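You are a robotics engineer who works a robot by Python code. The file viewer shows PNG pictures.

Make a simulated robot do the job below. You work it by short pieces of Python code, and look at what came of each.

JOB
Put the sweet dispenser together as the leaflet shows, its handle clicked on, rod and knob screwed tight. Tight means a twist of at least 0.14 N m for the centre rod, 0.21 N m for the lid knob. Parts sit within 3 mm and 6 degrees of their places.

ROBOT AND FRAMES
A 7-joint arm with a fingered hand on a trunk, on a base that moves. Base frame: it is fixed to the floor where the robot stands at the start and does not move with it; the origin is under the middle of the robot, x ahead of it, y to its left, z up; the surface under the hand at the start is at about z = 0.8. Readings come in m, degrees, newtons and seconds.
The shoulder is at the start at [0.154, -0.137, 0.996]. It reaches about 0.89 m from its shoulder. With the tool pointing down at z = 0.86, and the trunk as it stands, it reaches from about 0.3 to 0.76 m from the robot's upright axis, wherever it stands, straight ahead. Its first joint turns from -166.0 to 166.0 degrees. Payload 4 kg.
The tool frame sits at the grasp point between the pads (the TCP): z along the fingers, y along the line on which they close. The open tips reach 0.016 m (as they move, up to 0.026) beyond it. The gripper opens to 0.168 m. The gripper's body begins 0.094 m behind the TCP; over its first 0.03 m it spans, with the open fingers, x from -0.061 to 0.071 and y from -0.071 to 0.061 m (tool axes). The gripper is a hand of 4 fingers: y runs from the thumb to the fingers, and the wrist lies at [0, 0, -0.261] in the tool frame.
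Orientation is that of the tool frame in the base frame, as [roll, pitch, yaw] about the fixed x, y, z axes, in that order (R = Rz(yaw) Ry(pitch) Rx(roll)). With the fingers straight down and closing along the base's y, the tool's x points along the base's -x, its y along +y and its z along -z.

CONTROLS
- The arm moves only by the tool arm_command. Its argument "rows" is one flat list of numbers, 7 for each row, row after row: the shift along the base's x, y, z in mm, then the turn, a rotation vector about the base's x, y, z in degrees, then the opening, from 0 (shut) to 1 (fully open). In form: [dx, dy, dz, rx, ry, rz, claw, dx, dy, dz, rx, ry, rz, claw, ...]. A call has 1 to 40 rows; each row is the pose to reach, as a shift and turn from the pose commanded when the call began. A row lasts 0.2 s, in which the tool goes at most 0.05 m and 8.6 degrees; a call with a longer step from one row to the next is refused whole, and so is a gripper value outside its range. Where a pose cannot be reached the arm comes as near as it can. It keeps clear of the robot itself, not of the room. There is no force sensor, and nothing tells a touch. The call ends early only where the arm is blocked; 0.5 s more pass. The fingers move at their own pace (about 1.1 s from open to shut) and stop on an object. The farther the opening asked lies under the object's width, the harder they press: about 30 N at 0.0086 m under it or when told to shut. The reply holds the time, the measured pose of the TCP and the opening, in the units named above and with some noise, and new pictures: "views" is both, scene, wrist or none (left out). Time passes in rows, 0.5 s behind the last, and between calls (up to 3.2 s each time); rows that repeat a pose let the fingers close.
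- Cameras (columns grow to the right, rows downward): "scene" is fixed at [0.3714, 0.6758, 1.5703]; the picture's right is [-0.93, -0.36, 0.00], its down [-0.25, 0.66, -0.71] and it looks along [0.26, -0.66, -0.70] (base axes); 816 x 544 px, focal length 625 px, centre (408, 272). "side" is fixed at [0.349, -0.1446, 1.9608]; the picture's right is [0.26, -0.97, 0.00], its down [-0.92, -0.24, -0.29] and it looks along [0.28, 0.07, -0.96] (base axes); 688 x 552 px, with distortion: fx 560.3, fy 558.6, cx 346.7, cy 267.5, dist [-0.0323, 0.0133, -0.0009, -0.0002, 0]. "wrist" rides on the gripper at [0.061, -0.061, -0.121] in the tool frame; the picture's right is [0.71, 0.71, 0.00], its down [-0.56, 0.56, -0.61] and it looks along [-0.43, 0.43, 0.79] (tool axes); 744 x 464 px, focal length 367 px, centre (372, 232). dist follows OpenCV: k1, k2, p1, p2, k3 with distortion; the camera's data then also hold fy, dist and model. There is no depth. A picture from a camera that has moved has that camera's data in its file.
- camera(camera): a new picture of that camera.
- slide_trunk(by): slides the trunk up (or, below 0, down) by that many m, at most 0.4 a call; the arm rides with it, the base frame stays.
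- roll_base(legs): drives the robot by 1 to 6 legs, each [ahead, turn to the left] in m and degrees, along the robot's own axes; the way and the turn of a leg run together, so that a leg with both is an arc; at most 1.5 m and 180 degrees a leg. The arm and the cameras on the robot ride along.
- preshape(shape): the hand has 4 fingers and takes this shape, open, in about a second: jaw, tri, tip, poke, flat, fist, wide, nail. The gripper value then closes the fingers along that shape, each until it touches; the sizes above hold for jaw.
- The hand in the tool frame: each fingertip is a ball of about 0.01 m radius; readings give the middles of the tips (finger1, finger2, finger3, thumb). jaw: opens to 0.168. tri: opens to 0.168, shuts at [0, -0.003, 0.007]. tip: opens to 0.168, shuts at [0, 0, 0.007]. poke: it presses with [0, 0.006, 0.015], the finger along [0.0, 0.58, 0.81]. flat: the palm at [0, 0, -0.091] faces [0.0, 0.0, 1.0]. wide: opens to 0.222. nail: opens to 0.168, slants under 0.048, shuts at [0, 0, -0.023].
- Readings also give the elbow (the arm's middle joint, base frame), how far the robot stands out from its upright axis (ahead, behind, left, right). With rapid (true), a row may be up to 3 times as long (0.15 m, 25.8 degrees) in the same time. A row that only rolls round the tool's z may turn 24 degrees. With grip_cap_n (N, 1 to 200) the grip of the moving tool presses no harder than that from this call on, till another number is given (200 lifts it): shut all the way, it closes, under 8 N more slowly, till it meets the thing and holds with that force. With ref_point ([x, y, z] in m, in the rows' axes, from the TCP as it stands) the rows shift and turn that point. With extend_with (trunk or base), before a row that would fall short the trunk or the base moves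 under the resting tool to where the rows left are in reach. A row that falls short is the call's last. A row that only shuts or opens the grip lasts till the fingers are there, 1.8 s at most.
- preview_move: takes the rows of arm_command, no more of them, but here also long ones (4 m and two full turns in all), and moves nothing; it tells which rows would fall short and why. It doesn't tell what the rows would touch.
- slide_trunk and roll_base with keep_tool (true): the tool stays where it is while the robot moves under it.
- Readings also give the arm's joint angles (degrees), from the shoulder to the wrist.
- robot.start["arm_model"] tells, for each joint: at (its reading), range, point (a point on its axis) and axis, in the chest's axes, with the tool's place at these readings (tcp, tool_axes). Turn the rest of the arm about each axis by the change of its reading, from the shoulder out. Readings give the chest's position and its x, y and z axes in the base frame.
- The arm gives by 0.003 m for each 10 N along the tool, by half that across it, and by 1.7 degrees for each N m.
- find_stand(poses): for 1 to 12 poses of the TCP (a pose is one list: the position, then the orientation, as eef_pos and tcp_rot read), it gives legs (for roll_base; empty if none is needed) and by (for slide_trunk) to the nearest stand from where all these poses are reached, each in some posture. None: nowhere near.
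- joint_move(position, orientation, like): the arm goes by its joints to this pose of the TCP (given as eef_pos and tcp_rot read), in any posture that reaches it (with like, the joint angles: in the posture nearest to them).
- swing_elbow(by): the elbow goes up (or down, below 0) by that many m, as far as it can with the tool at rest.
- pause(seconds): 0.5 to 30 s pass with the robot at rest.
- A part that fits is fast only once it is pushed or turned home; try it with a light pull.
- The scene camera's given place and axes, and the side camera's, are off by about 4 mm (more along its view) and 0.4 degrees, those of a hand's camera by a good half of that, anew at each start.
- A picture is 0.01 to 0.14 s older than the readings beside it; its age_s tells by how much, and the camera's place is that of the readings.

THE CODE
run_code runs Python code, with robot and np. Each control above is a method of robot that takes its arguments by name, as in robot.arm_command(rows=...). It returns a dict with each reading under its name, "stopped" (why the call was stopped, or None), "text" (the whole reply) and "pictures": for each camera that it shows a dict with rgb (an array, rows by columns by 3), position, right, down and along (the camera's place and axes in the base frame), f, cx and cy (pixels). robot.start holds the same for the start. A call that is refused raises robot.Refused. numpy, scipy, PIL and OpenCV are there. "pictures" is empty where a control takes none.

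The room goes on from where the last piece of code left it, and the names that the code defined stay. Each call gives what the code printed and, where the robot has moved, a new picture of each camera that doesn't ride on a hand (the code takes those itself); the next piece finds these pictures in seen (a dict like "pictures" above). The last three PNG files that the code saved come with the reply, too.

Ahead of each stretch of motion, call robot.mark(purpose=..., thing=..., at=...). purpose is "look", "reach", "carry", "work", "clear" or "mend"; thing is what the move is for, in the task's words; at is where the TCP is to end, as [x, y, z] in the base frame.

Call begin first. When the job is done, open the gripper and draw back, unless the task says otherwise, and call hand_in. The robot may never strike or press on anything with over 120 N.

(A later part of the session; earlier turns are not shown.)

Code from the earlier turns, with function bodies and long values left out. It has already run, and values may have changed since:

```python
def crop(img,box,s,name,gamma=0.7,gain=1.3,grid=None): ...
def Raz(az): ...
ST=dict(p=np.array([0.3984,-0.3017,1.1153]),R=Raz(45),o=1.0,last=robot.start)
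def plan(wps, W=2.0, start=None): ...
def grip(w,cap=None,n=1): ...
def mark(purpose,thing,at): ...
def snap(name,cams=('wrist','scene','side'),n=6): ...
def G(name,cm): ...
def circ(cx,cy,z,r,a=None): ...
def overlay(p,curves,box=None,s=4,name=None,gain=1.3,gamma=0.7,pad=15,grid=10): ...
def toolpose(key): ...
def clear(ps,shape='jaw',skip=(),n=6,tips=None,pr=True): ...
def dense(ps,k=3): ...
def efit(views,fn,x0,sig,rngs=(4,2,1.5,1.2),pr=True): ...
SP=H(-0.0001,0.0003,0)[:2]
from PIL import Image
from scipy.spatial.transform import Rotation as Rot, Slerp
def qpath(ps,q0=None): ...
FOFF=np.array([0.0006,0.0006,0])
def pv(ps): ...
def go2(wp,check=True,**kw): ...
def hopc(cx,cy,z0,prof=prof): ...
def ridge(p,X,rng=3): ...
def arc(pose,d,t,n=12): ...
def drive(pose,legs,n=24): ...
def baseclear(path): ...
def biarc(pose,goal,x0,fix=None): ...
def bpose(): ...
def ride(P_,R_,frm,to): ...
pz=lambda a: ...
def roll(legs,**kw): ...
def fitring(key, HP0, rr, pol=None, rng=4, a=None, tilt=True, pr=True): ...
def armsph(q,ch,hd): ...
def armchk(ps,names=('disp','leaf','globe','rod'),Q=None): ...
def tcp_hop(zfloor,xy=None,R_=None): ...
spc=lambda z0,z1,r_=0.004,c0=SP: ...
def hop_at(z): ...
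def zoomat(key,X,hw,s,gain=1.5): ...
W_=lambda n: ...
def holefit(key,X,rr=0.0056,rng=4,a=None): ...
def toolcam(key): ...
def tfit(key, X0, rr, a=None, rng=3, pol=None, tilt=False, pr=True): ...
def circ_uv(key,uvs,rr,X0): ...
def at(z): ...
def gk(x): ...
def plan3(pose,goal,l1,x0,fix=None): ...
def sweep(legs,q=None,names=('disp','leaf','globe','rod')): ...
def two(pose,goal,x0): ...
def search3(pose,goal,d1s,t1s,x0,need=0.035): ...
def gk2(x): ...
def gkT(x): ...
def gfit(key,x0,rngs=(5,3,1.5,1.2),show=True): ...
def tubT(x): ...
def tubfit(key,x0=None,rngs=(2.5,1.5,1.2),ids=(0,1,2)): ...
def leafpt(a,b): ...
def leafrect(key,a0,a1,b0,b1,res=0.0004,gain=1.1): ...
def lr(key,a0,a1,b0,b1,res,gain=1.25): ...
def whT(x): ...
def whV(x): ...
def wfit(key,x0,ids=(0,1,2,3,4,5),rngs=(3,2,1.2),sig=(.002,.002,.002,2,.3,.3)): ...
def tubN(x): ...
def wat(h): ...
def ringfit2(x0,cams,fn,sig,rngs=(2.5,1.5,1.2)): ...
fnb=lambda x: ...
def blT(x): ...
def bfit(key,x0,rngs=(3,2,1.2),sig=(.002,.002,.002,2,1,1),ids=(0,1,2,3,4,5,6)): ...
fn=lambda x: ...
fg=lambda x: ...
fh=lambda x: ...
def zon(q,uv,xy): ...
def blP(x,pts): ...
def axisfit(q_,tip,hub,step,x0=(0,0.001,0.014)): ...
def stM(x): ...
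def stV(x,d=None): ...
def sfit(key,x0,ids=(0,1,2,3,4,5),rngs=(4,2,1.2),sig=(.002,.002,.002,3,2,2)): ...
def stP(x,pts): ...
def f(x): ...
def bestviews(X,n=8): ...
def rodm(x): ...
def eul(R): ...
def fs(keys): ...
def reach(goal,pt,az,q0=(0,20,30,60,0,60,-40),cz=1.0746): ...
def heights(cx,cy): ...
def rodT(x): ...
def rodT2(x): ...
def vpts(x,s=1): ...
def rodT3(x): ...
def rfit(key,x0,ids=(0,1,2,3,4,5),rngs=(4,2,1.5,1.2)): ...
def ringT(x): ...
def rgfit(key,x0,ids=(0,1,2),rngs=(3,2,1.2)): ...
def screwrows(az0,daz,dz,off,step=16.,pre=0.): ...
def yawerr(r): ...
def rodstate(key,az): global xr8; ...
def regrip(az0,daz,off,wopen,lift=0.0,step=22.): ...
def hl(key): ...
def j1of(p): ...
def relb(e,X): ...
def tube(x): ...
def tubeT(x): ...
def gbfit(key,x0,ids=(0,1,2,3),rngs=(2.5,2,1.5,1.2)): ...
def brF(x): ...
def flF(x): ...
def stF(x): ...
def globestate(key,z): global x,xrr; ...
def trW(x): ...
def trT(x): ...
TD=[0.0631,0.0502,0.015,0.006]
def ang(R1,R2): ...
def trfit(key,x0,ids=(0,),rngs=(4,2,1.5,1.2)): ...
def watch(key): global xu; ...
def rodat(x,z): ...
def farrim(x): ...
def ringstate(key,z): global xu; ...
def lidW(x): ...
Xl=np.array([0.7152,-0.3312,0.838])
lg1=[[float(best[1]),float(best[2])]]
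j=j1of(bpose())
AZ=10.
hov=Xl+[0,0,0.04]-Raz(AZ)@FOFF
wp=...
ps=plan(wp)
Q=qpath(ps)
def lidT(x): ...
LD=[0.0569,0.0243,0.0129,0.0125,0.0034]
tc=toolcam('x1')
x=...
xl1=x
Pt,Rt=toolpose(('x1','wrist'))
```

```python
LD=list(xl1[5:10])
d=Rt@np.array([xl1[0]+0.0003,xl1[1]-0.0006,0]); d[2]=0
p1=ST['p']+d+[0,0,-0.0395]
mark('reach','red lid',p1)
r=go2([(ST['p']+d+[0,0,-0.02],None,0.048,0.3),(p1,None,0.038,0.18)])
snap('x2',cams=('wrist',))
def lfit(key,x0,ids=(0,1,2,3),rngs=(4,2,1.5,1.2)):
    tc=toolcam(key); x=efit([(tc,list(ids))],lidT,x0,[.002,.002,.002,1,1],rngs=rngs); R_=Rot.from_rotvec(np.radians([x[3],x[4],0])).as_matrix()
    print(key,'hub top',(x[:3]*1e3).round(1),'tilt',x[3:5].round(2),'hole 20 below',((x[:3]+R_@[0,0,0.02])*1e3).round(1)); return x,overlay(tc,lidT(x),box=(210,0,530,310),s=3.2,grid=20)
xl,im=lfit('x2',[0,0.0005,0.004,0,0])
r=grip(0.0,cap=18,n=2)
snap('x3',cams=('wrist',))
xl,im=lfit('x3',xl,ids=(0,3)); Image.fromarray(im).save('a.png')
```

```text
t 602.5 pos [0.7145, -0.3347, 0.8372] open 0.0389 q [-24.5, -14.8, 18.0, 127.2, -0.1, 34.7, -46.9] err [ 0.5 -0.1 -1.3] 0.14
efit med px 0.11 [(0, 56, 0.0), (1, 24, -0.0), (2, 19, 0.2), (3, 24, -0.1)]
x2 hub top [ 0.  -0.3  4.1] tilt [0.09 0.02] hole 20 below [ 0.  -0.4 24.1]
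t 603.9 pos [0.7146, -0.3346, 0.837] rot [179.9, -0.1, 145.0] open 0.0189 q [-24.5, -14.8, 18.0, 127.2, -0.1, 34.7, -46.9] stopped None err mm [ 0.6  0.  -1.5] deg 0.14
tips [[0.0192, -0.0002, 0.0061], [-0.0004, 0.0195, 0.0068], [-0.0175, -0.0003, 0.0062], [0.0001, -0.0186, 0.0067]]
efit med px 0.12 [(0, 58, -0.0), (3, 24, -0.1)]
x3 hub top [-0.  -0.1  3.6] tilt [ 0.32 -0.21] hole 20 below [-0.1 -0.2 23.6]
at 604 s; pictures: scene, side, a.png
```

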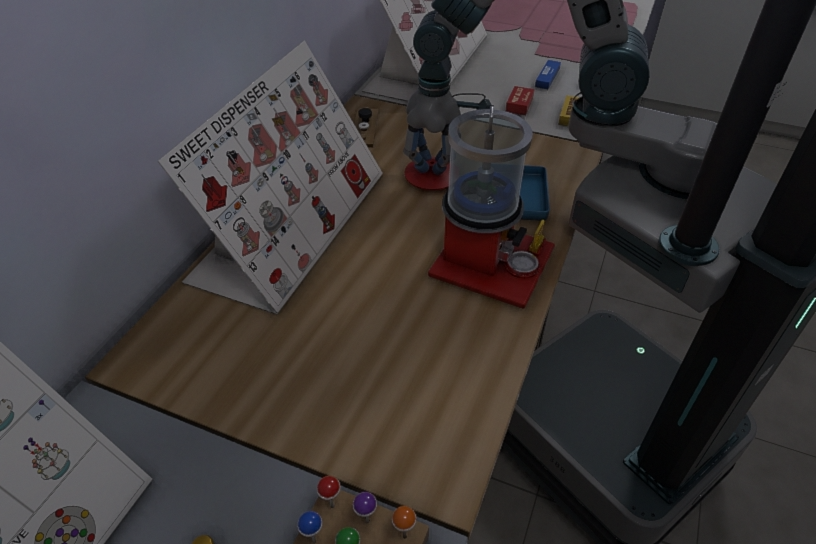

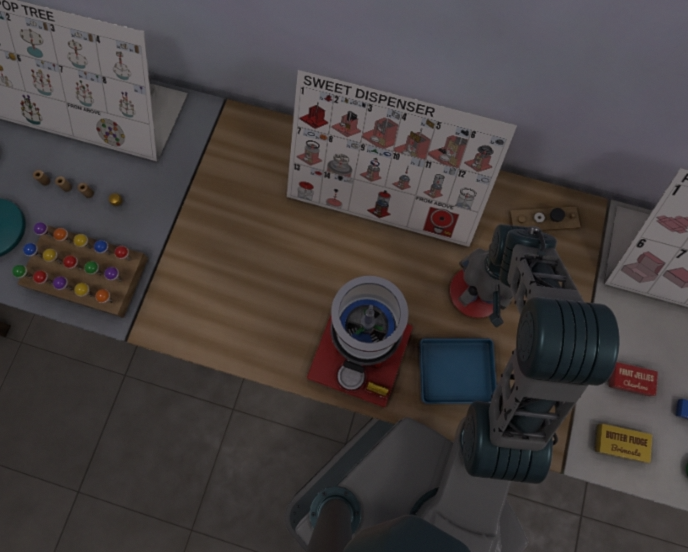

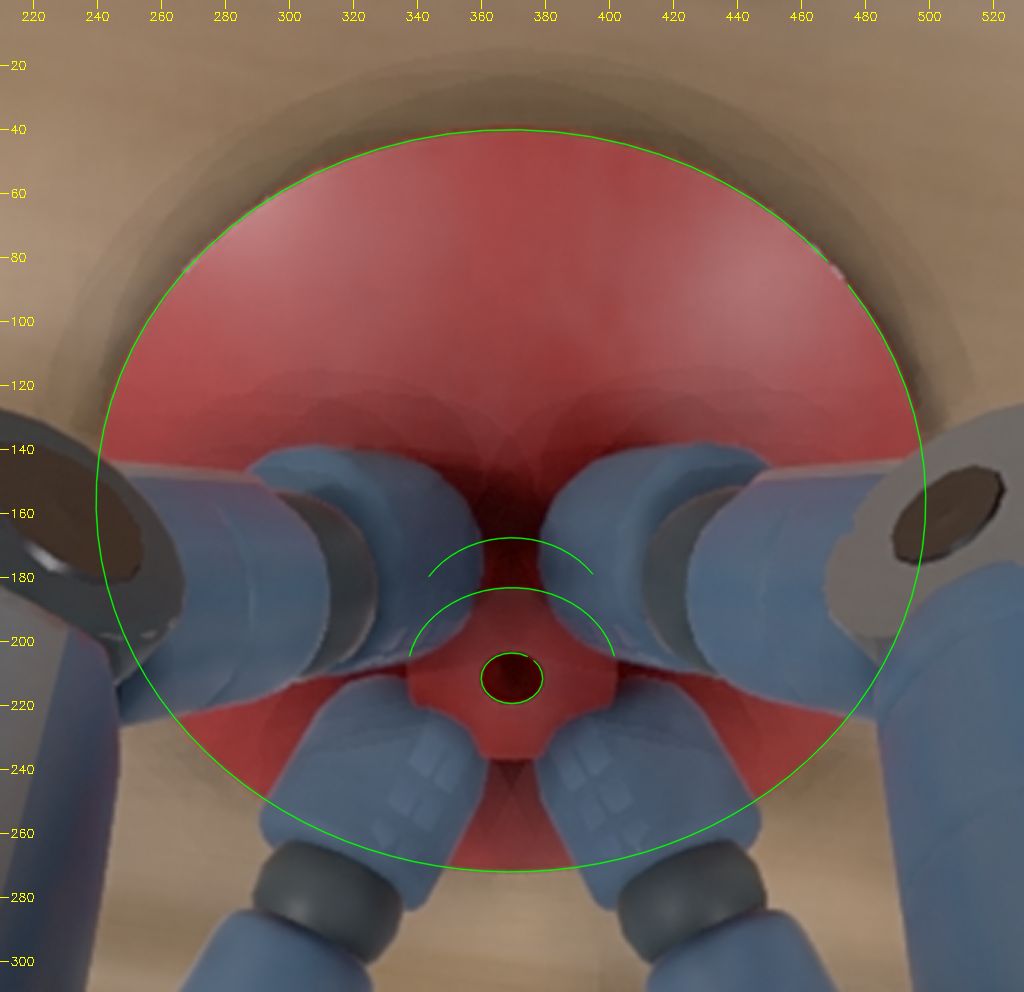

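```python
mark('carry','red lid',[SP[0],SP[1],1.094])
def watchl(key):
    global xl
    snap(key,cams=('wrist',),n=3); x_,im=lfit(key,xl,ids=(0,3)); r=ST['last']; ok=abs(x_[2]-xl[2])<0.0008 and abs(x_[3:5]-xl[3:5]).max()<1.0 and r['opening']>0.012
    if ok: xl=x_
    return ok
p0=ST['p'].copy()
segs=[[(p0+[0,0,0.015],None,None,0.1),(p0+[0,0,0.06],None,None,0.2)],[([0.695,-0.305,1.05],None,None,0.22)]]
for k,wp in enumerate(segs):
    r=go2(wp)
    if not watchl('x4%d'%k): print('CHANGED'); break
```

```text
t 606.4 pos [0.714, -0.3355, 0.897] open 0.0189 q [-24.2, -15.0, 8.6, 124.7, -0.1, 46.5, -46.9] err [ 0.  -0.9 -1.5] 0.1
efit med px 0.18 [(0, 59, 0.0), (3, 24, -0.1)]
x40 hub top [ 0.1 -0.2  3.5] tilt [ 0.35 -0.57] hole 20 below [-0.1 -0.3 23.5]
t 610.7 pos [0.6965, -0.3069, 1.0508] open 0.0192 q [-29.3, -13.4, -7.0, 109.9, -0.2, 76.9, -43.4] err [ 1.5 -1.9  0.8] 0.1
efit med px 0.11 [(0, 48, 0.0), (3, 24, -0.1)]
x41 hub top [-0.1 -0.1  3.7] tilt [ 0.14 -0.58] hole 20 below [-0.3 -0.1 23.6]
at 611 s; pictures: scene, side
```

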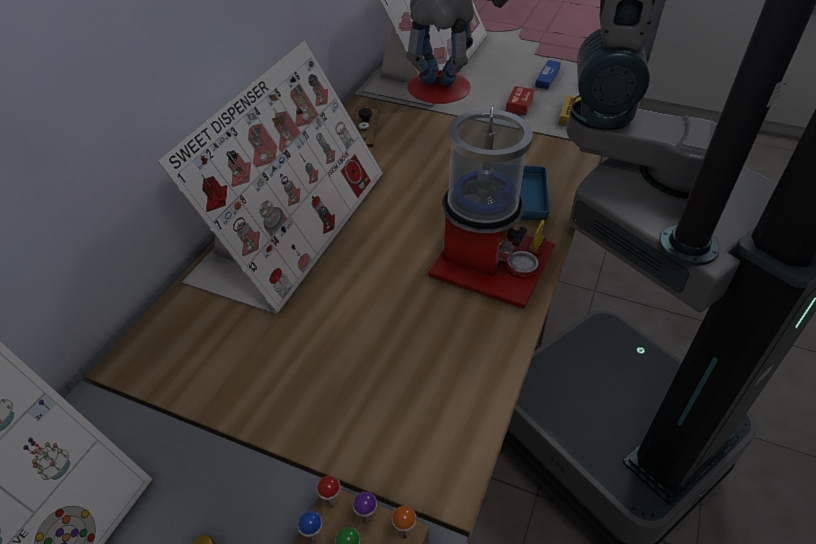

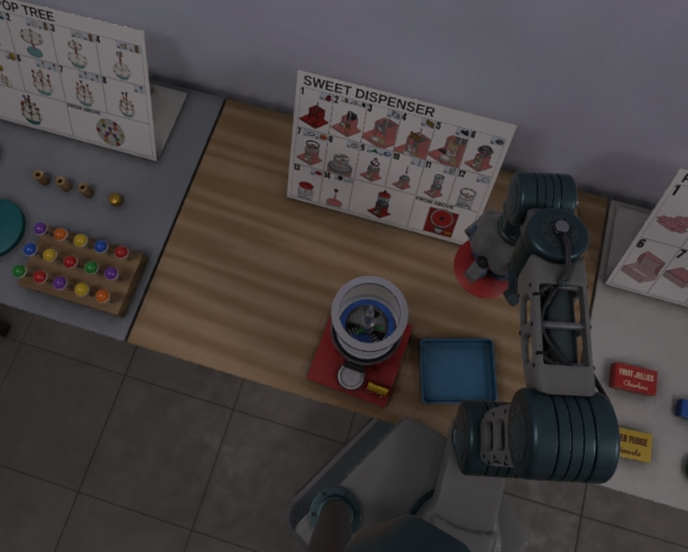

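```python
tg=np.array([SP[0],SP[1]-0.002,1.152])-ST['R']@FOFF
wp=[([0.665,-0.265,1.125],None,None,0.22),([0.625,-0.215,1.153],None,None,0.22),(tg,None,None,0.22)]
ps=plan(wp); armchk(ps,names=('disp','globe','rod'))
r=go2(wp)
snap('x5'); xl,im=lfit('x5',xl,ids=(0,3))
Image.fromarray(crop(G('x5','wrist')['rgb'],(210,0,530,200),3.6,None,grid=20)).save('a.png')
Image.fromarray(zoomat(('x5','scene'),[*SP[:2],1.09],55,8,gain=2.0)).save('b.png')
```

```text
arm: {'disp': (100, 29, 3), 'globe': (67, 29, 5), 'rod': (123, 29, 5)} ik err 0.0 margin [107. 117.  65.  37.  82.  16. 129.] end [-57. -18. -19. 101.   0.  98. -11.]
t 617.3 pos [0.5555, -0.1296, 1.1513] open 0.019 q [-56.4, -19.3, -19.3, 100.8, -0.3, 98.4, -10.3] err [ 0.5  0.2 -0.7] 0.1
efit med px 0.13 [(0, 51, 0.0), (3, 24, -0.1)]
x5 hub top [-0.  -0.2  3.5] tilt [-0.04 -0.91] hole 20 below [-0.3 -0.2 23.5]
at 617 s; pictures: scene, side, a.png, b.png
```

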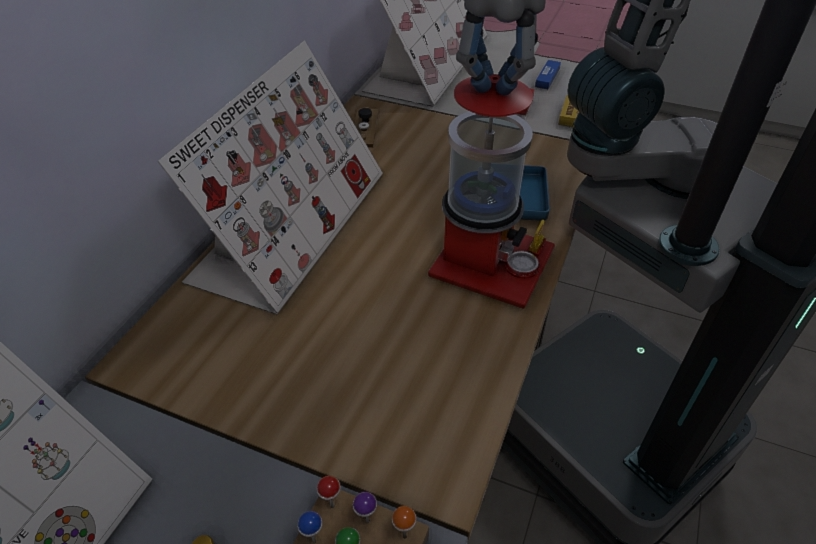

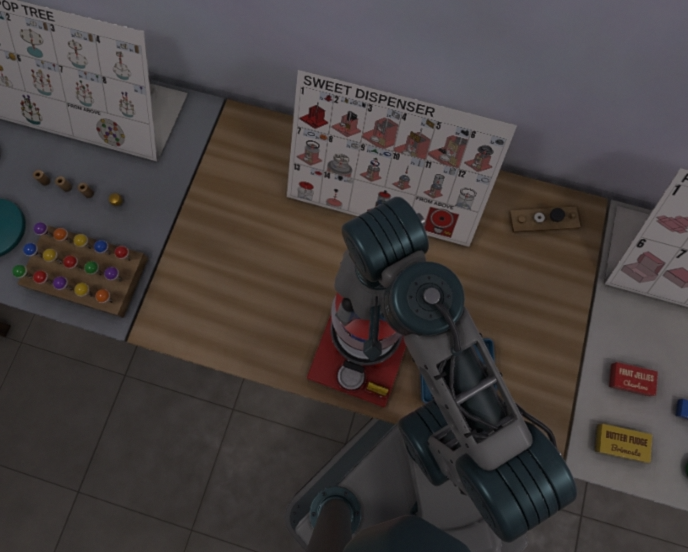

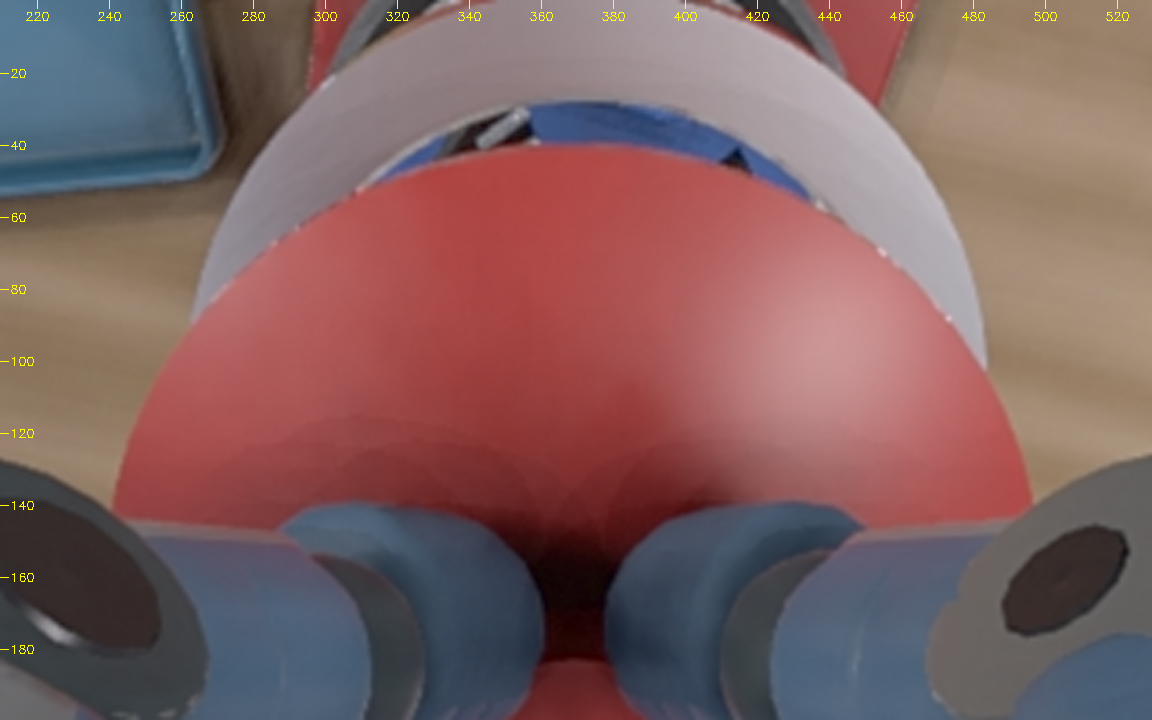

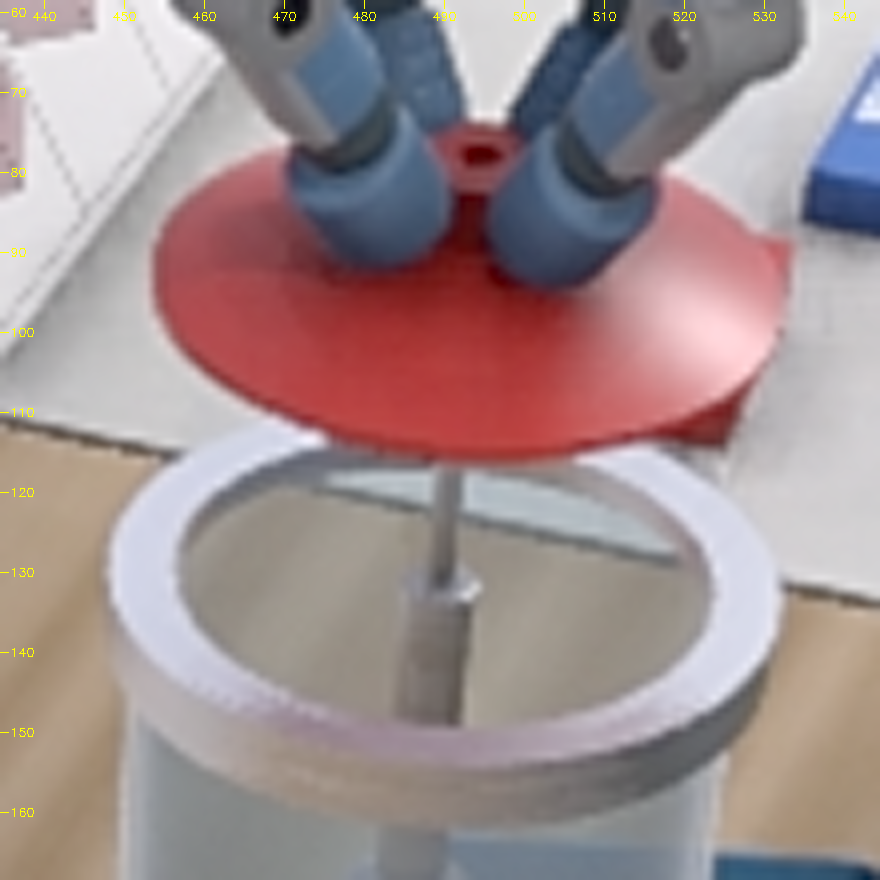

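```python
import inspect
tc=toolcam('x5')
Image.fromarray(crop(tc['rgb'],(0,0,744,464),1.8,None,grid=40)).save('a.png')
Image.fromarray(zoomat(('x5','scene'),[0.555,-0.127,1.09],70,6)).save('b.png')
Image.fromarray(zoomat(('x5','side'),[0.555,-0.127,1.09],70,6)).save('c.png')
```

```text
at 617 s; pictures: a.png, b.png, c.png
```

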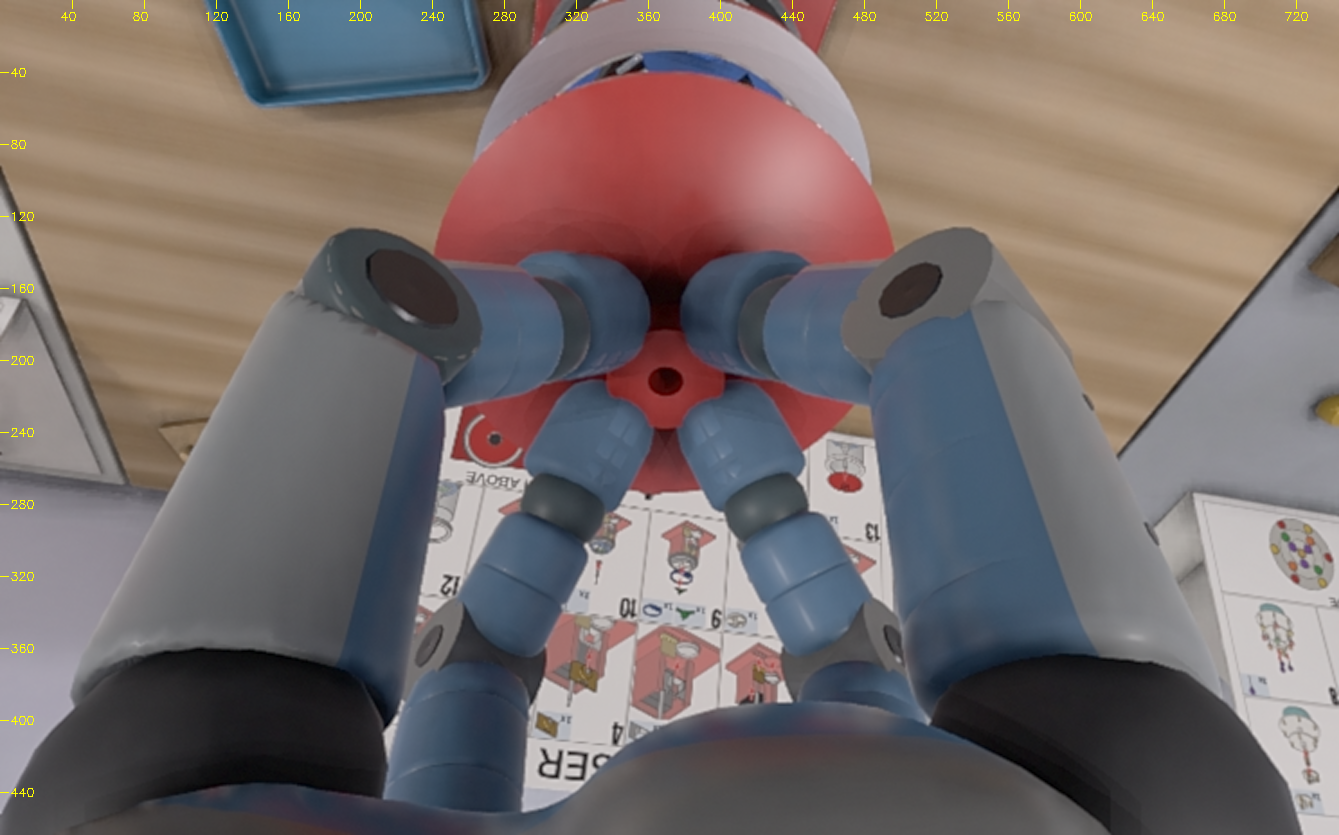

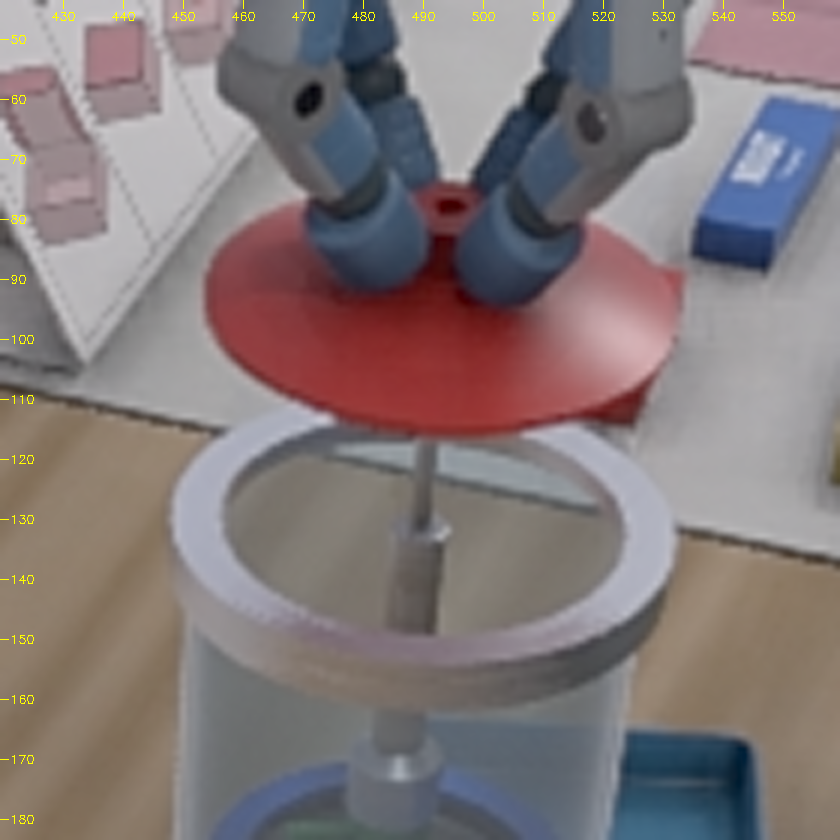

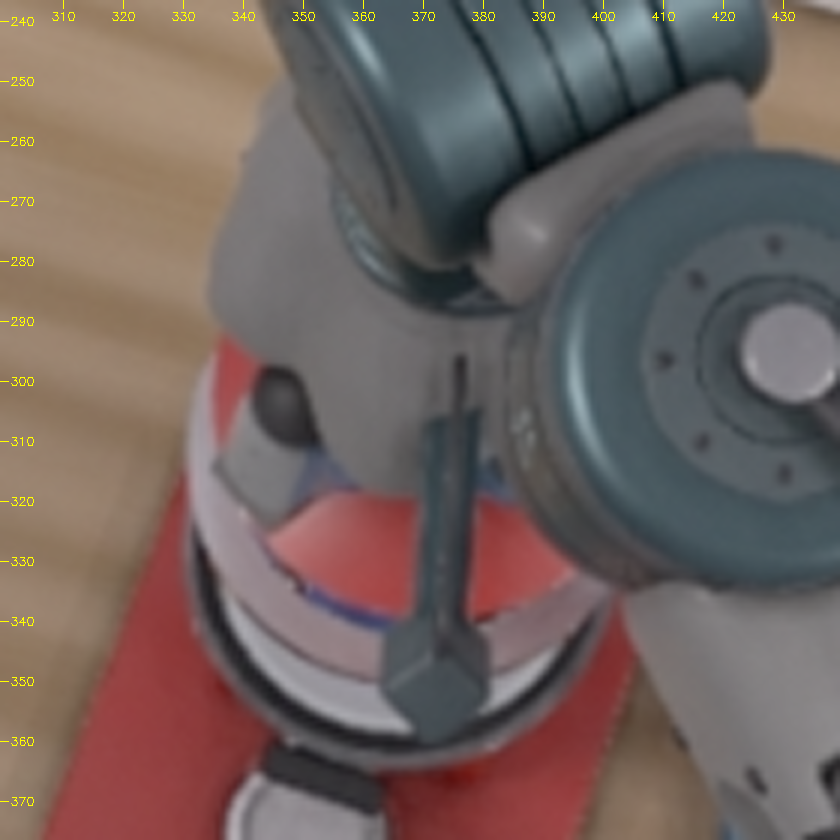

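```python
print(TD,LD)
def trN(x):
    cx,cy,zt,ax,ay=x[:5]; ro,ri,hh,ht=TD; R_=Rot.from_rotvec(np.radians([ax,ay,0])).as_matrix(); o=np.array([cx,cy,zt])
    cur=[circ(0,0,0,ro,-45+np.arange(44,72,1.5)),circ(0,0,0,ro,-45-np.arange(44,68,1.5)),circ(0,0,0,ri,-45+np.arange(-30,32,2))]
    return [o+cv@R_.T for cv in cur]
tc=toolcam('x5'); print(toolpose(('x5','wrist'))[0])
for sz in (0.0001,0.0005,0.002):
    x=efit([(tc,[0,1,2])],trN,[0,0.0008,0.0885,0,0],[.003,.003,sz,.05,.05],rngs=(5,3,2,1.5)); print((x[:3]*1e3).round(2),x[3:].round(2))
Image.fromarray(overlay(tc,trN(x),box=(240,0,510,130),s=5,grid=20)).save('a.png')
print(toolpose(('w0','wrist'))[0])
x0_,im=trfit('w0',[-0.0011,0.0008,0.0879,0,0],ids=(0,1)); Image.fromarray(im).save('b.png')
tw=toolcam('w0'); x=efit([(tw,[0,1,2])],trN,x0_,[.003,.003,.0001,.05,.05],rngs=(3,2,1.5)); print((x[:3]*1e3).round(2),x[3:].round(2))
```

```text
[0.0631, 0.0502, 0.015, 0.006] [np.float64(0.05694071139463436), np.float64(0.024390176161248577), np.float64(0.012971516609818077), np.float64(0.012276251648526533), np.float64(0.0038121180836298172)]
[ 0.55424561 -0.12982433  1.1519048 ]
efit med px 0.16 [(0, 19, -0.1), (1, 16, 0.2), (2, 31, 0.2)]
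[ 1.76 -0.18 88.48] [0. 0.]
efit med px 0.12 [(0, 19, -0.0), (1, 16, 0.1), (2, 31, 0.1)]
[ 1.76 -0.2  88.21] [0. 0.]
efit med px 0.14 [(0, 19, -0.0), (1, 16, 0.0), (2, 30, 0.1)]
[ 1.77 -0.21 87.92] [ 0. -0.]
[ 0.55270862 -0.12844476  1.15165253]
efit med px 0.23 [(0, 88, 0.1), (1, 68, -0.7)]
w0 ring top [-1.1  0.8 87.7] tilt [0.09 0.06]
efit med px 0.1 [(0, 19, 0.0), (1, 16, 0.0), (2, 29, 0.0)]
[-1.14  0.81 87.71] [0.09 0.06]
at 617 s; pictures: a.png, b.png
```

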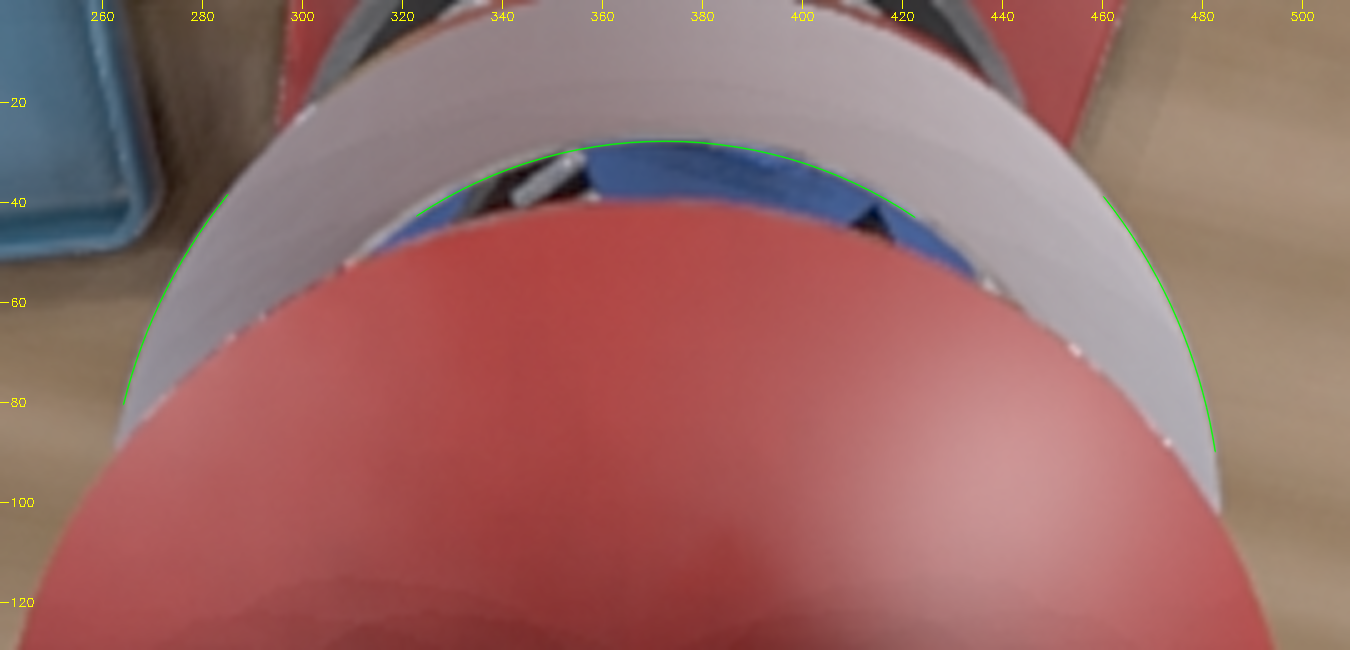

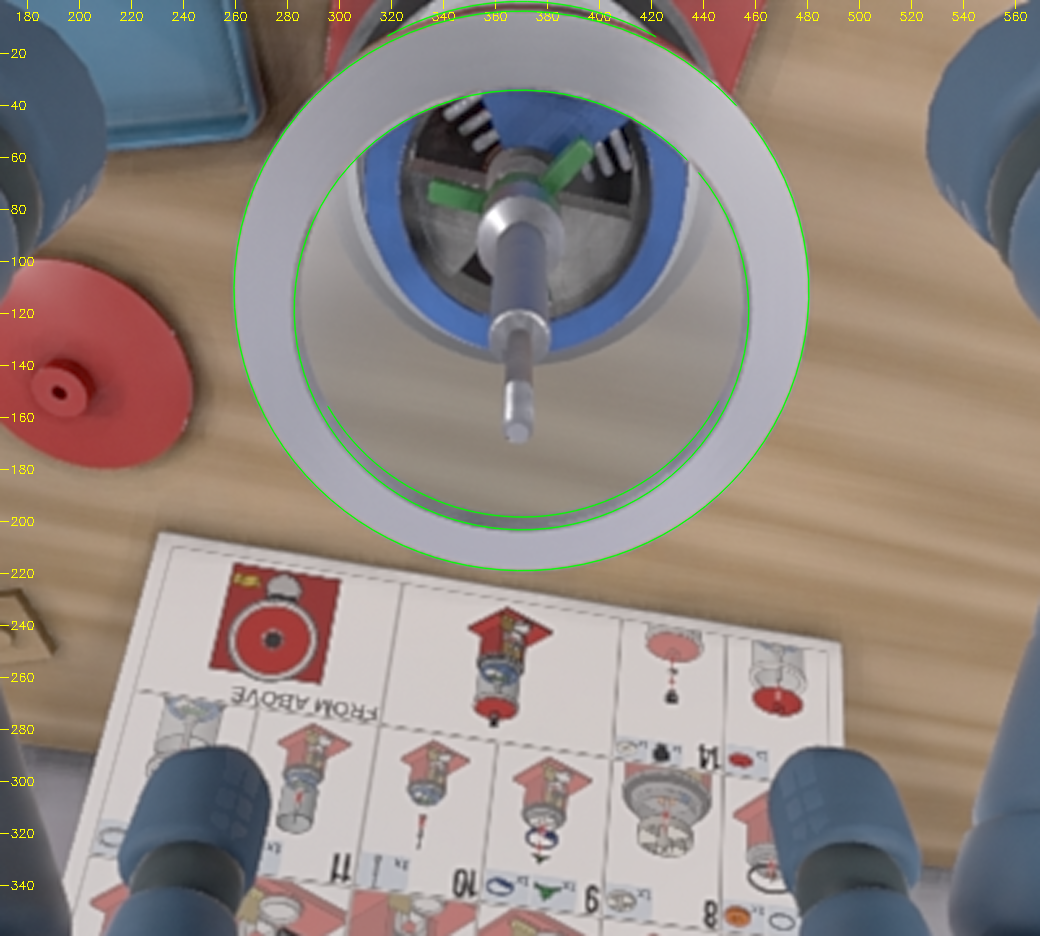

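```python
def rodtop(x):
    cx,cy,zt,sx,sy,r1,r2=x
    return [circ(cx,cy,zt,r1,np.arange(0,360,15)),circ(sx,sy,zt+0.044,r2,-45+np.arange(-130,131,10))]
x=efit([(tw,[0,1])],rodtop,[-0.0018,0.001,0.0457,-0.0018,0.001,0.0028,0.0075],[.002,.002,.0001,.002,.002,.0005,.0005],rngs=(3,2,1.5)); print((x*1e3).round(2))
im1=overlay(tw,rodtop(x),box=(345,105,395,180),s=12,grid=10); Image.fromarray(im1).save('a.png')
# scene check
ps_=G('x5','scene')
def sceneM(x):
    lx,ly,lz,rx,ry,rz=x
    return [circ(lx,ly,lz-0.0244,0.057,np.arange(20,200,4)),circ(rx,ry,rz,0.0631,np.r_[np.arange(150,215,4)]),circ(rx,ry,rz,0.0631,np.r_[np.arange(-10,50,4)]),circ(rx,ry,rz,0.0502,np.arange(-20,230,4)),circ(lx,ly,lz,0.0038,np.arange(0,360,20))]
x=efit([(ps_,[0,1,2,3,4])],sceneM,[0.555,-0.127,1.148,0.555,-0.127,1.0625],[.003,.003,.0002,.003,.003,.0002],rngs=(5,3,2,1.5)); print((x*1e3).round(2), ((x[3:]-x[:3])*1e3).round(2), (ST['R'].T@(x[3:]-x[:3])*1e3).round(2))
Image.fromarray(overlay(ps_,sceneM(x),box=(440,60,545,175),s=8,grid=10)).save('b.png')
```

```text
efit med px 0.09 [(0, 21, 0.1), (1, 25, 0.0)]
[-2.04  0.96 45.7  -1.76  0.78  2.04  7.13]
efit med px 0.15 [(0, 27, 0.2), (1, 17, -0.0), (2, 15, -0.0), (3, 63, 0.1), (4, 18, 0.0)]
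[ 555.07 -127.11 1148.01  554.07 -127.58 1062.52] [ -1.01  -0.47 -85.49] [ 0.56 -0.96 85.49]
at 617 s; pictures: a.png, b.png
```

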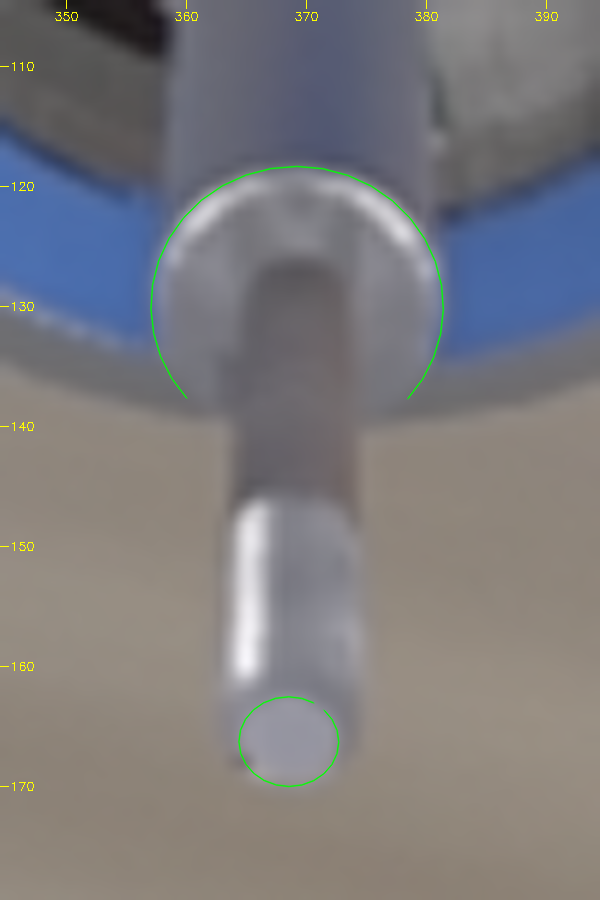

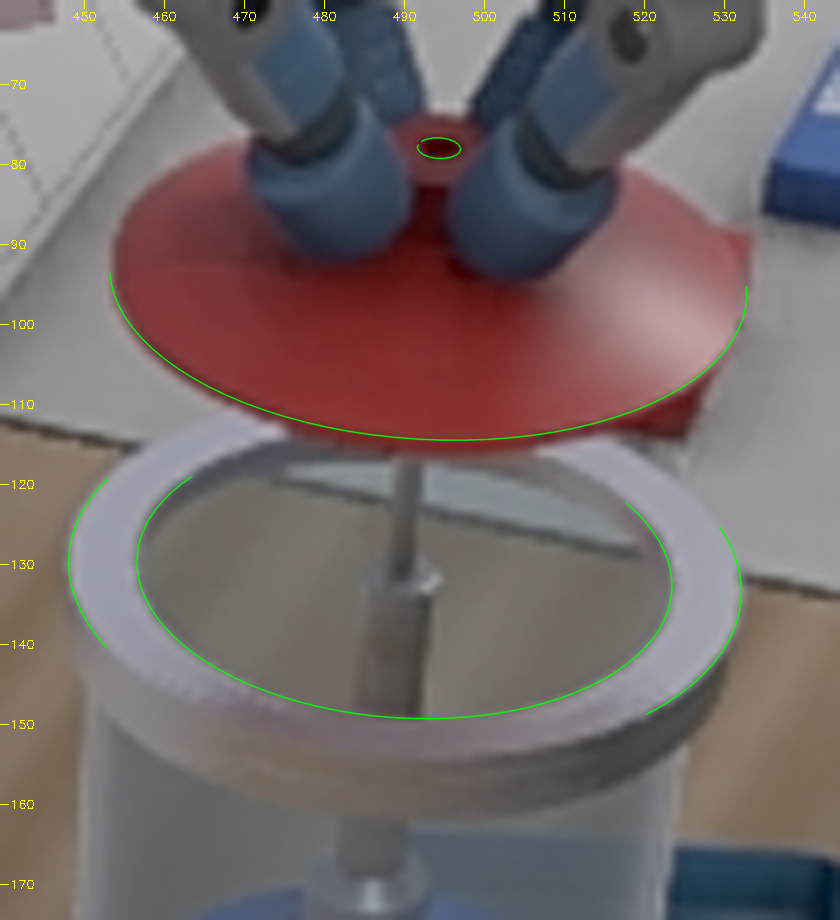

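```python
R_=ST['R']; pL=ST['p']+R_@np.array([0.0011,0.0001,0])
mark('carry','red lid',[pL[0],pL[1],1.0935])
r=go2([(pL+[0,0,-0.008],None,None,0.15),(pL+[0,0,-0.026],None,None,0.15)])
print(watchl('x6'))
tc=toolcam('x6')
x=efit([(tc,[0,1])],trN,[0.0007,-0.0003,0.062,0,0],[.003,.003,.0005,.05,.05],rngs=(4,3,2,1.5)); print((x[:3]*1e3).round(2),x[3:].round(2))
Image.fromarray(overlay(tc,trN(x)+lidT(xl),box=(210,0,530,310),s=3.2,grid=20)).save('a.png')
```

```text
t 619.0 pos [0.5551, -0.1292, 1.125] open 0.0185 q [-56.2, -19.8, -20.7, 107.4, -0.5, 93.2, -9.8] err [ 0.9 -0.1 -1. ] 0.14
efit med px 0.19 [(0, 53, 0.0), (3, 24, -0.0)]
x6 hub top [-0.  -0.3  3.5] tilt [-0.29 -0.83] hole 20 below [-0.3 -0.2 23.5]
True
efit med px 0.1 [(0, 19, -0.0), (1, 16, -0.0)]
[ 0.21 -0.01 61.88] [0. 0.]
at 619 s; pictures: scene, side, a.png
```

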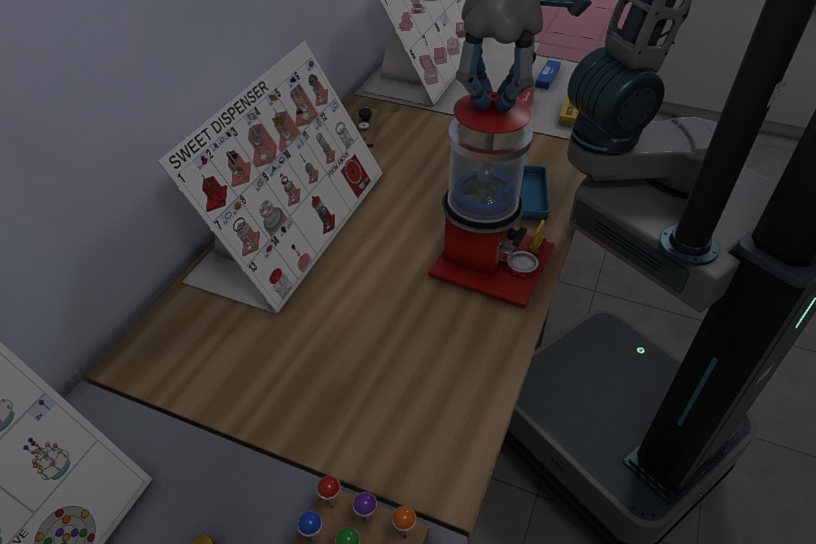

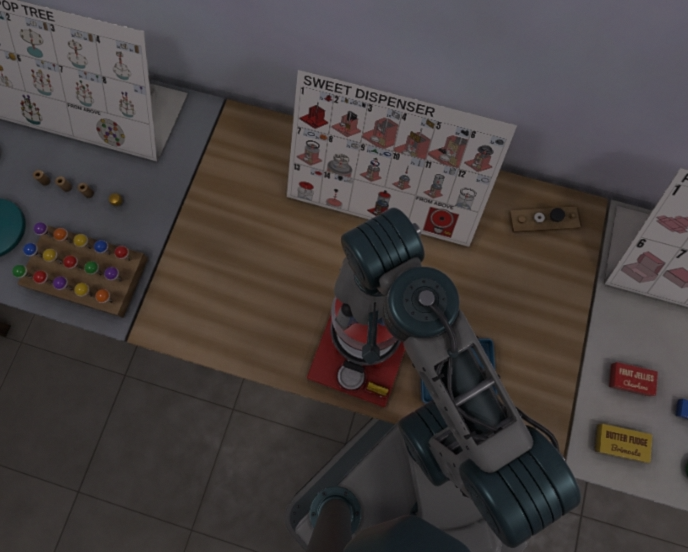

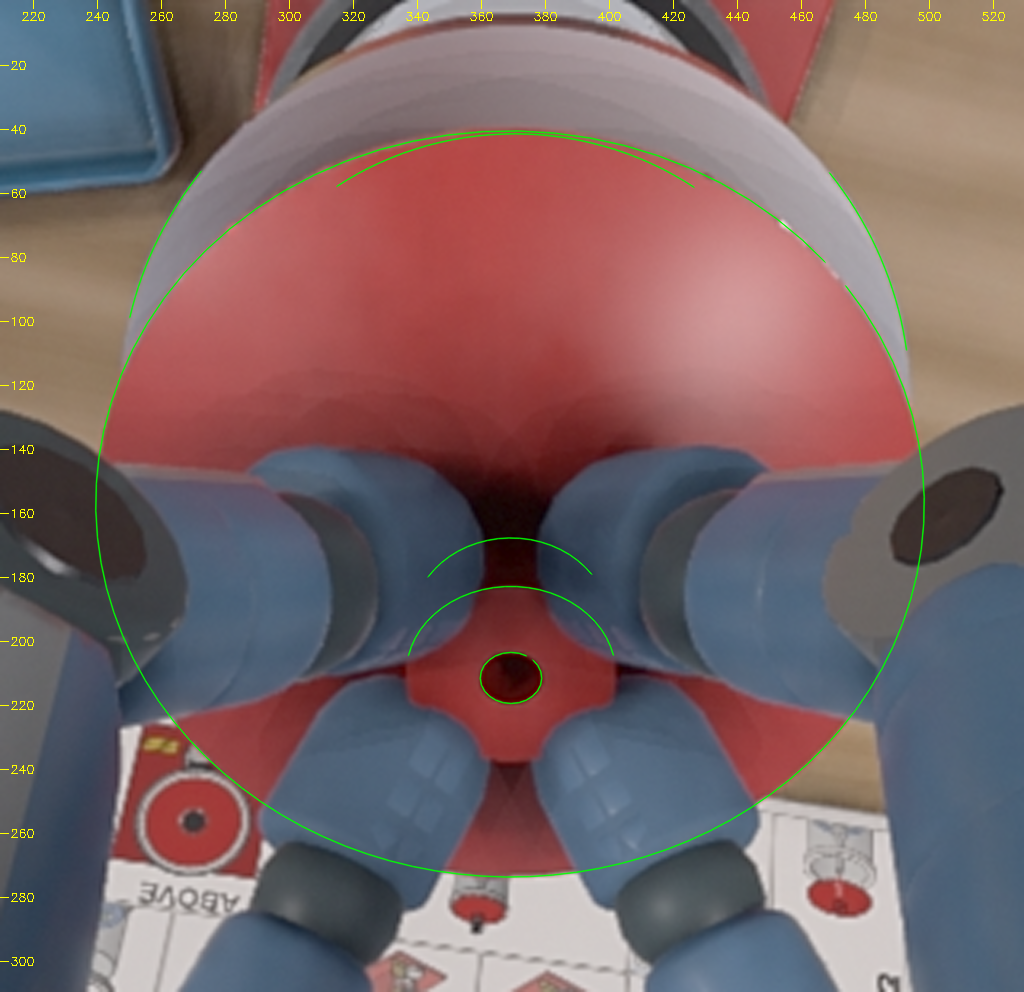

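```python
p_=ST['p']+ST['R']@np.array([-0.0002,0.0002,0])
r=go2([(p_+[0,0,-0.021],None,None,0.12)])
print(watchl('x7'))
tc=toolcam('x7')
x=efit([(tc,[0,1])],trN,[0.0003,-0.0001,0.041,0,0],[.003,.003,.0005,.05,.05],rngs=(3,2,1.5)); print((x[:3]*1e3).round(2),x[3:].round(2))
Image.fromarray(overlay(tc,trN(x)[:2]+lidT(xl)[:1],box=(210,0,530,310),s=3.2,grid=20)).save('a.png')
```

```text
t 620.8 pos [0.5573, -0.1288, 1.1037] open 0.0188 q [-57.2, -17.7, -21.3, 112.1, -0.8, 89.1, -10.4] err [ 2.8  0.2 -1.3] 0.14
efit med px 0.19 [(0, 56, 0.0), (3, 9, 0.0)]
x7 hub top [-0.2 -0.5  3.6] tilt [-0.63 -0.54] hole 20 below [-0.4 -0.3 23.6]
True
efit med px 0.07 [(0, 19, 0.0), (1, 16, 0.0)]
[ 0.95 -0.88 40.82] [0. 0.]
at 621 s; pictures: scene, side, a.png
```

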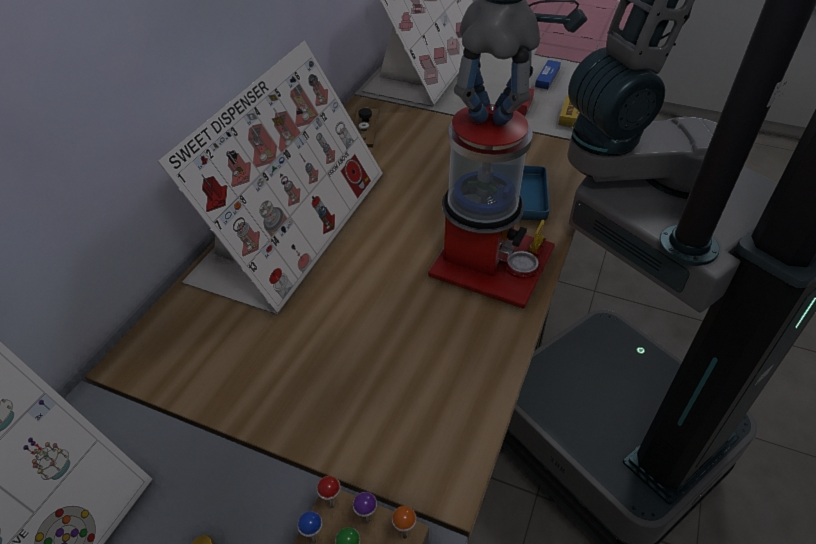

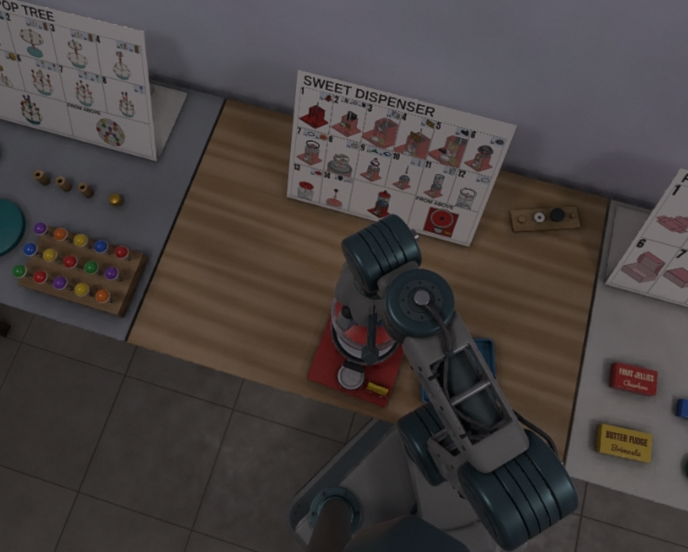

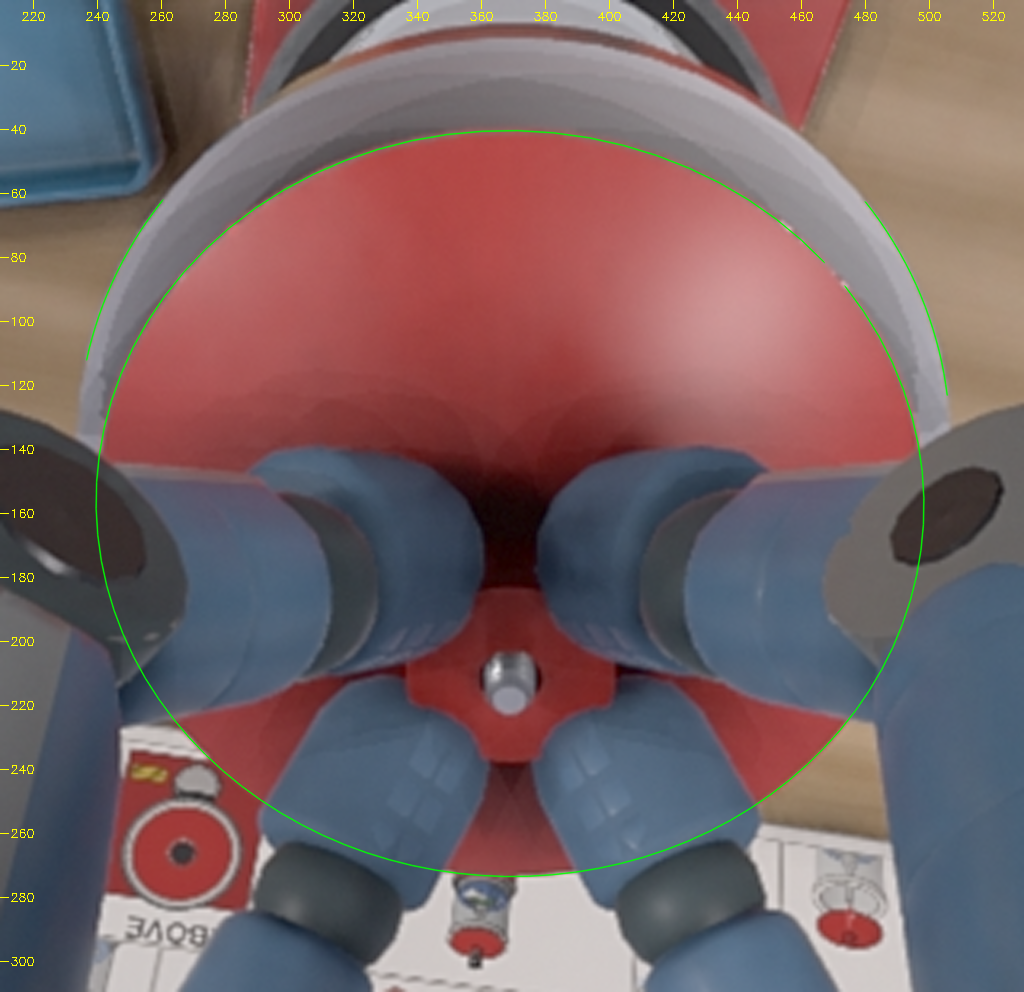

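```python
p_=ST['p']+ST['R']@np.array([0.0007,-0.0004,0])
r=go2([(p_+[0,0,-0.0115],None,None,0.08)])
print(watchl('x8'))
tc=toolcam('x8')
x=efit([(tc,[0,1])],trN,[0.0003,-0.0001,0.031,0,0],[.003,.003,.001,.05,.05],rngs=(3,2,1.5)); print((x[:3]*1e3).round(2),x[3:].round(2))
Image.fromarray(overlay(tc,trN(x)[:2]+lidT(xl)[:1],box=(210,0,530,310),s=3.2,grid=20)).save('a.png')
snap('x8',cams=('scene',))
Image.fromarray(zoomat(('x8','scene'),[0.555,-0.127,1.07],55,8)).save('b.png')
```

```text
t 622.5 pos [0.5538, -0.1298, 1.0947] open 0.0192 q [-57.3, -18.3, -21.7, 114.4, 0.4, 87.2, -11.0] err [ 0.1 -0.8  1.2] 0.14
efit med px 0.1 [(0, 52, -0.0), (3, 12, 0.4)]
x8 hub top [-0.3 -0.   3.6] tilt [-0.03 -0.01] hole 20 below [-0.3  0.  23.6]
True
efit med px 0.05 [(0, 18, 0.0), (1, 16, -0.0)]
[ 0.15 -0.43 30.89] [-0.  0.]
at 623 s; pictures: scene, side, a.png, b.png
```

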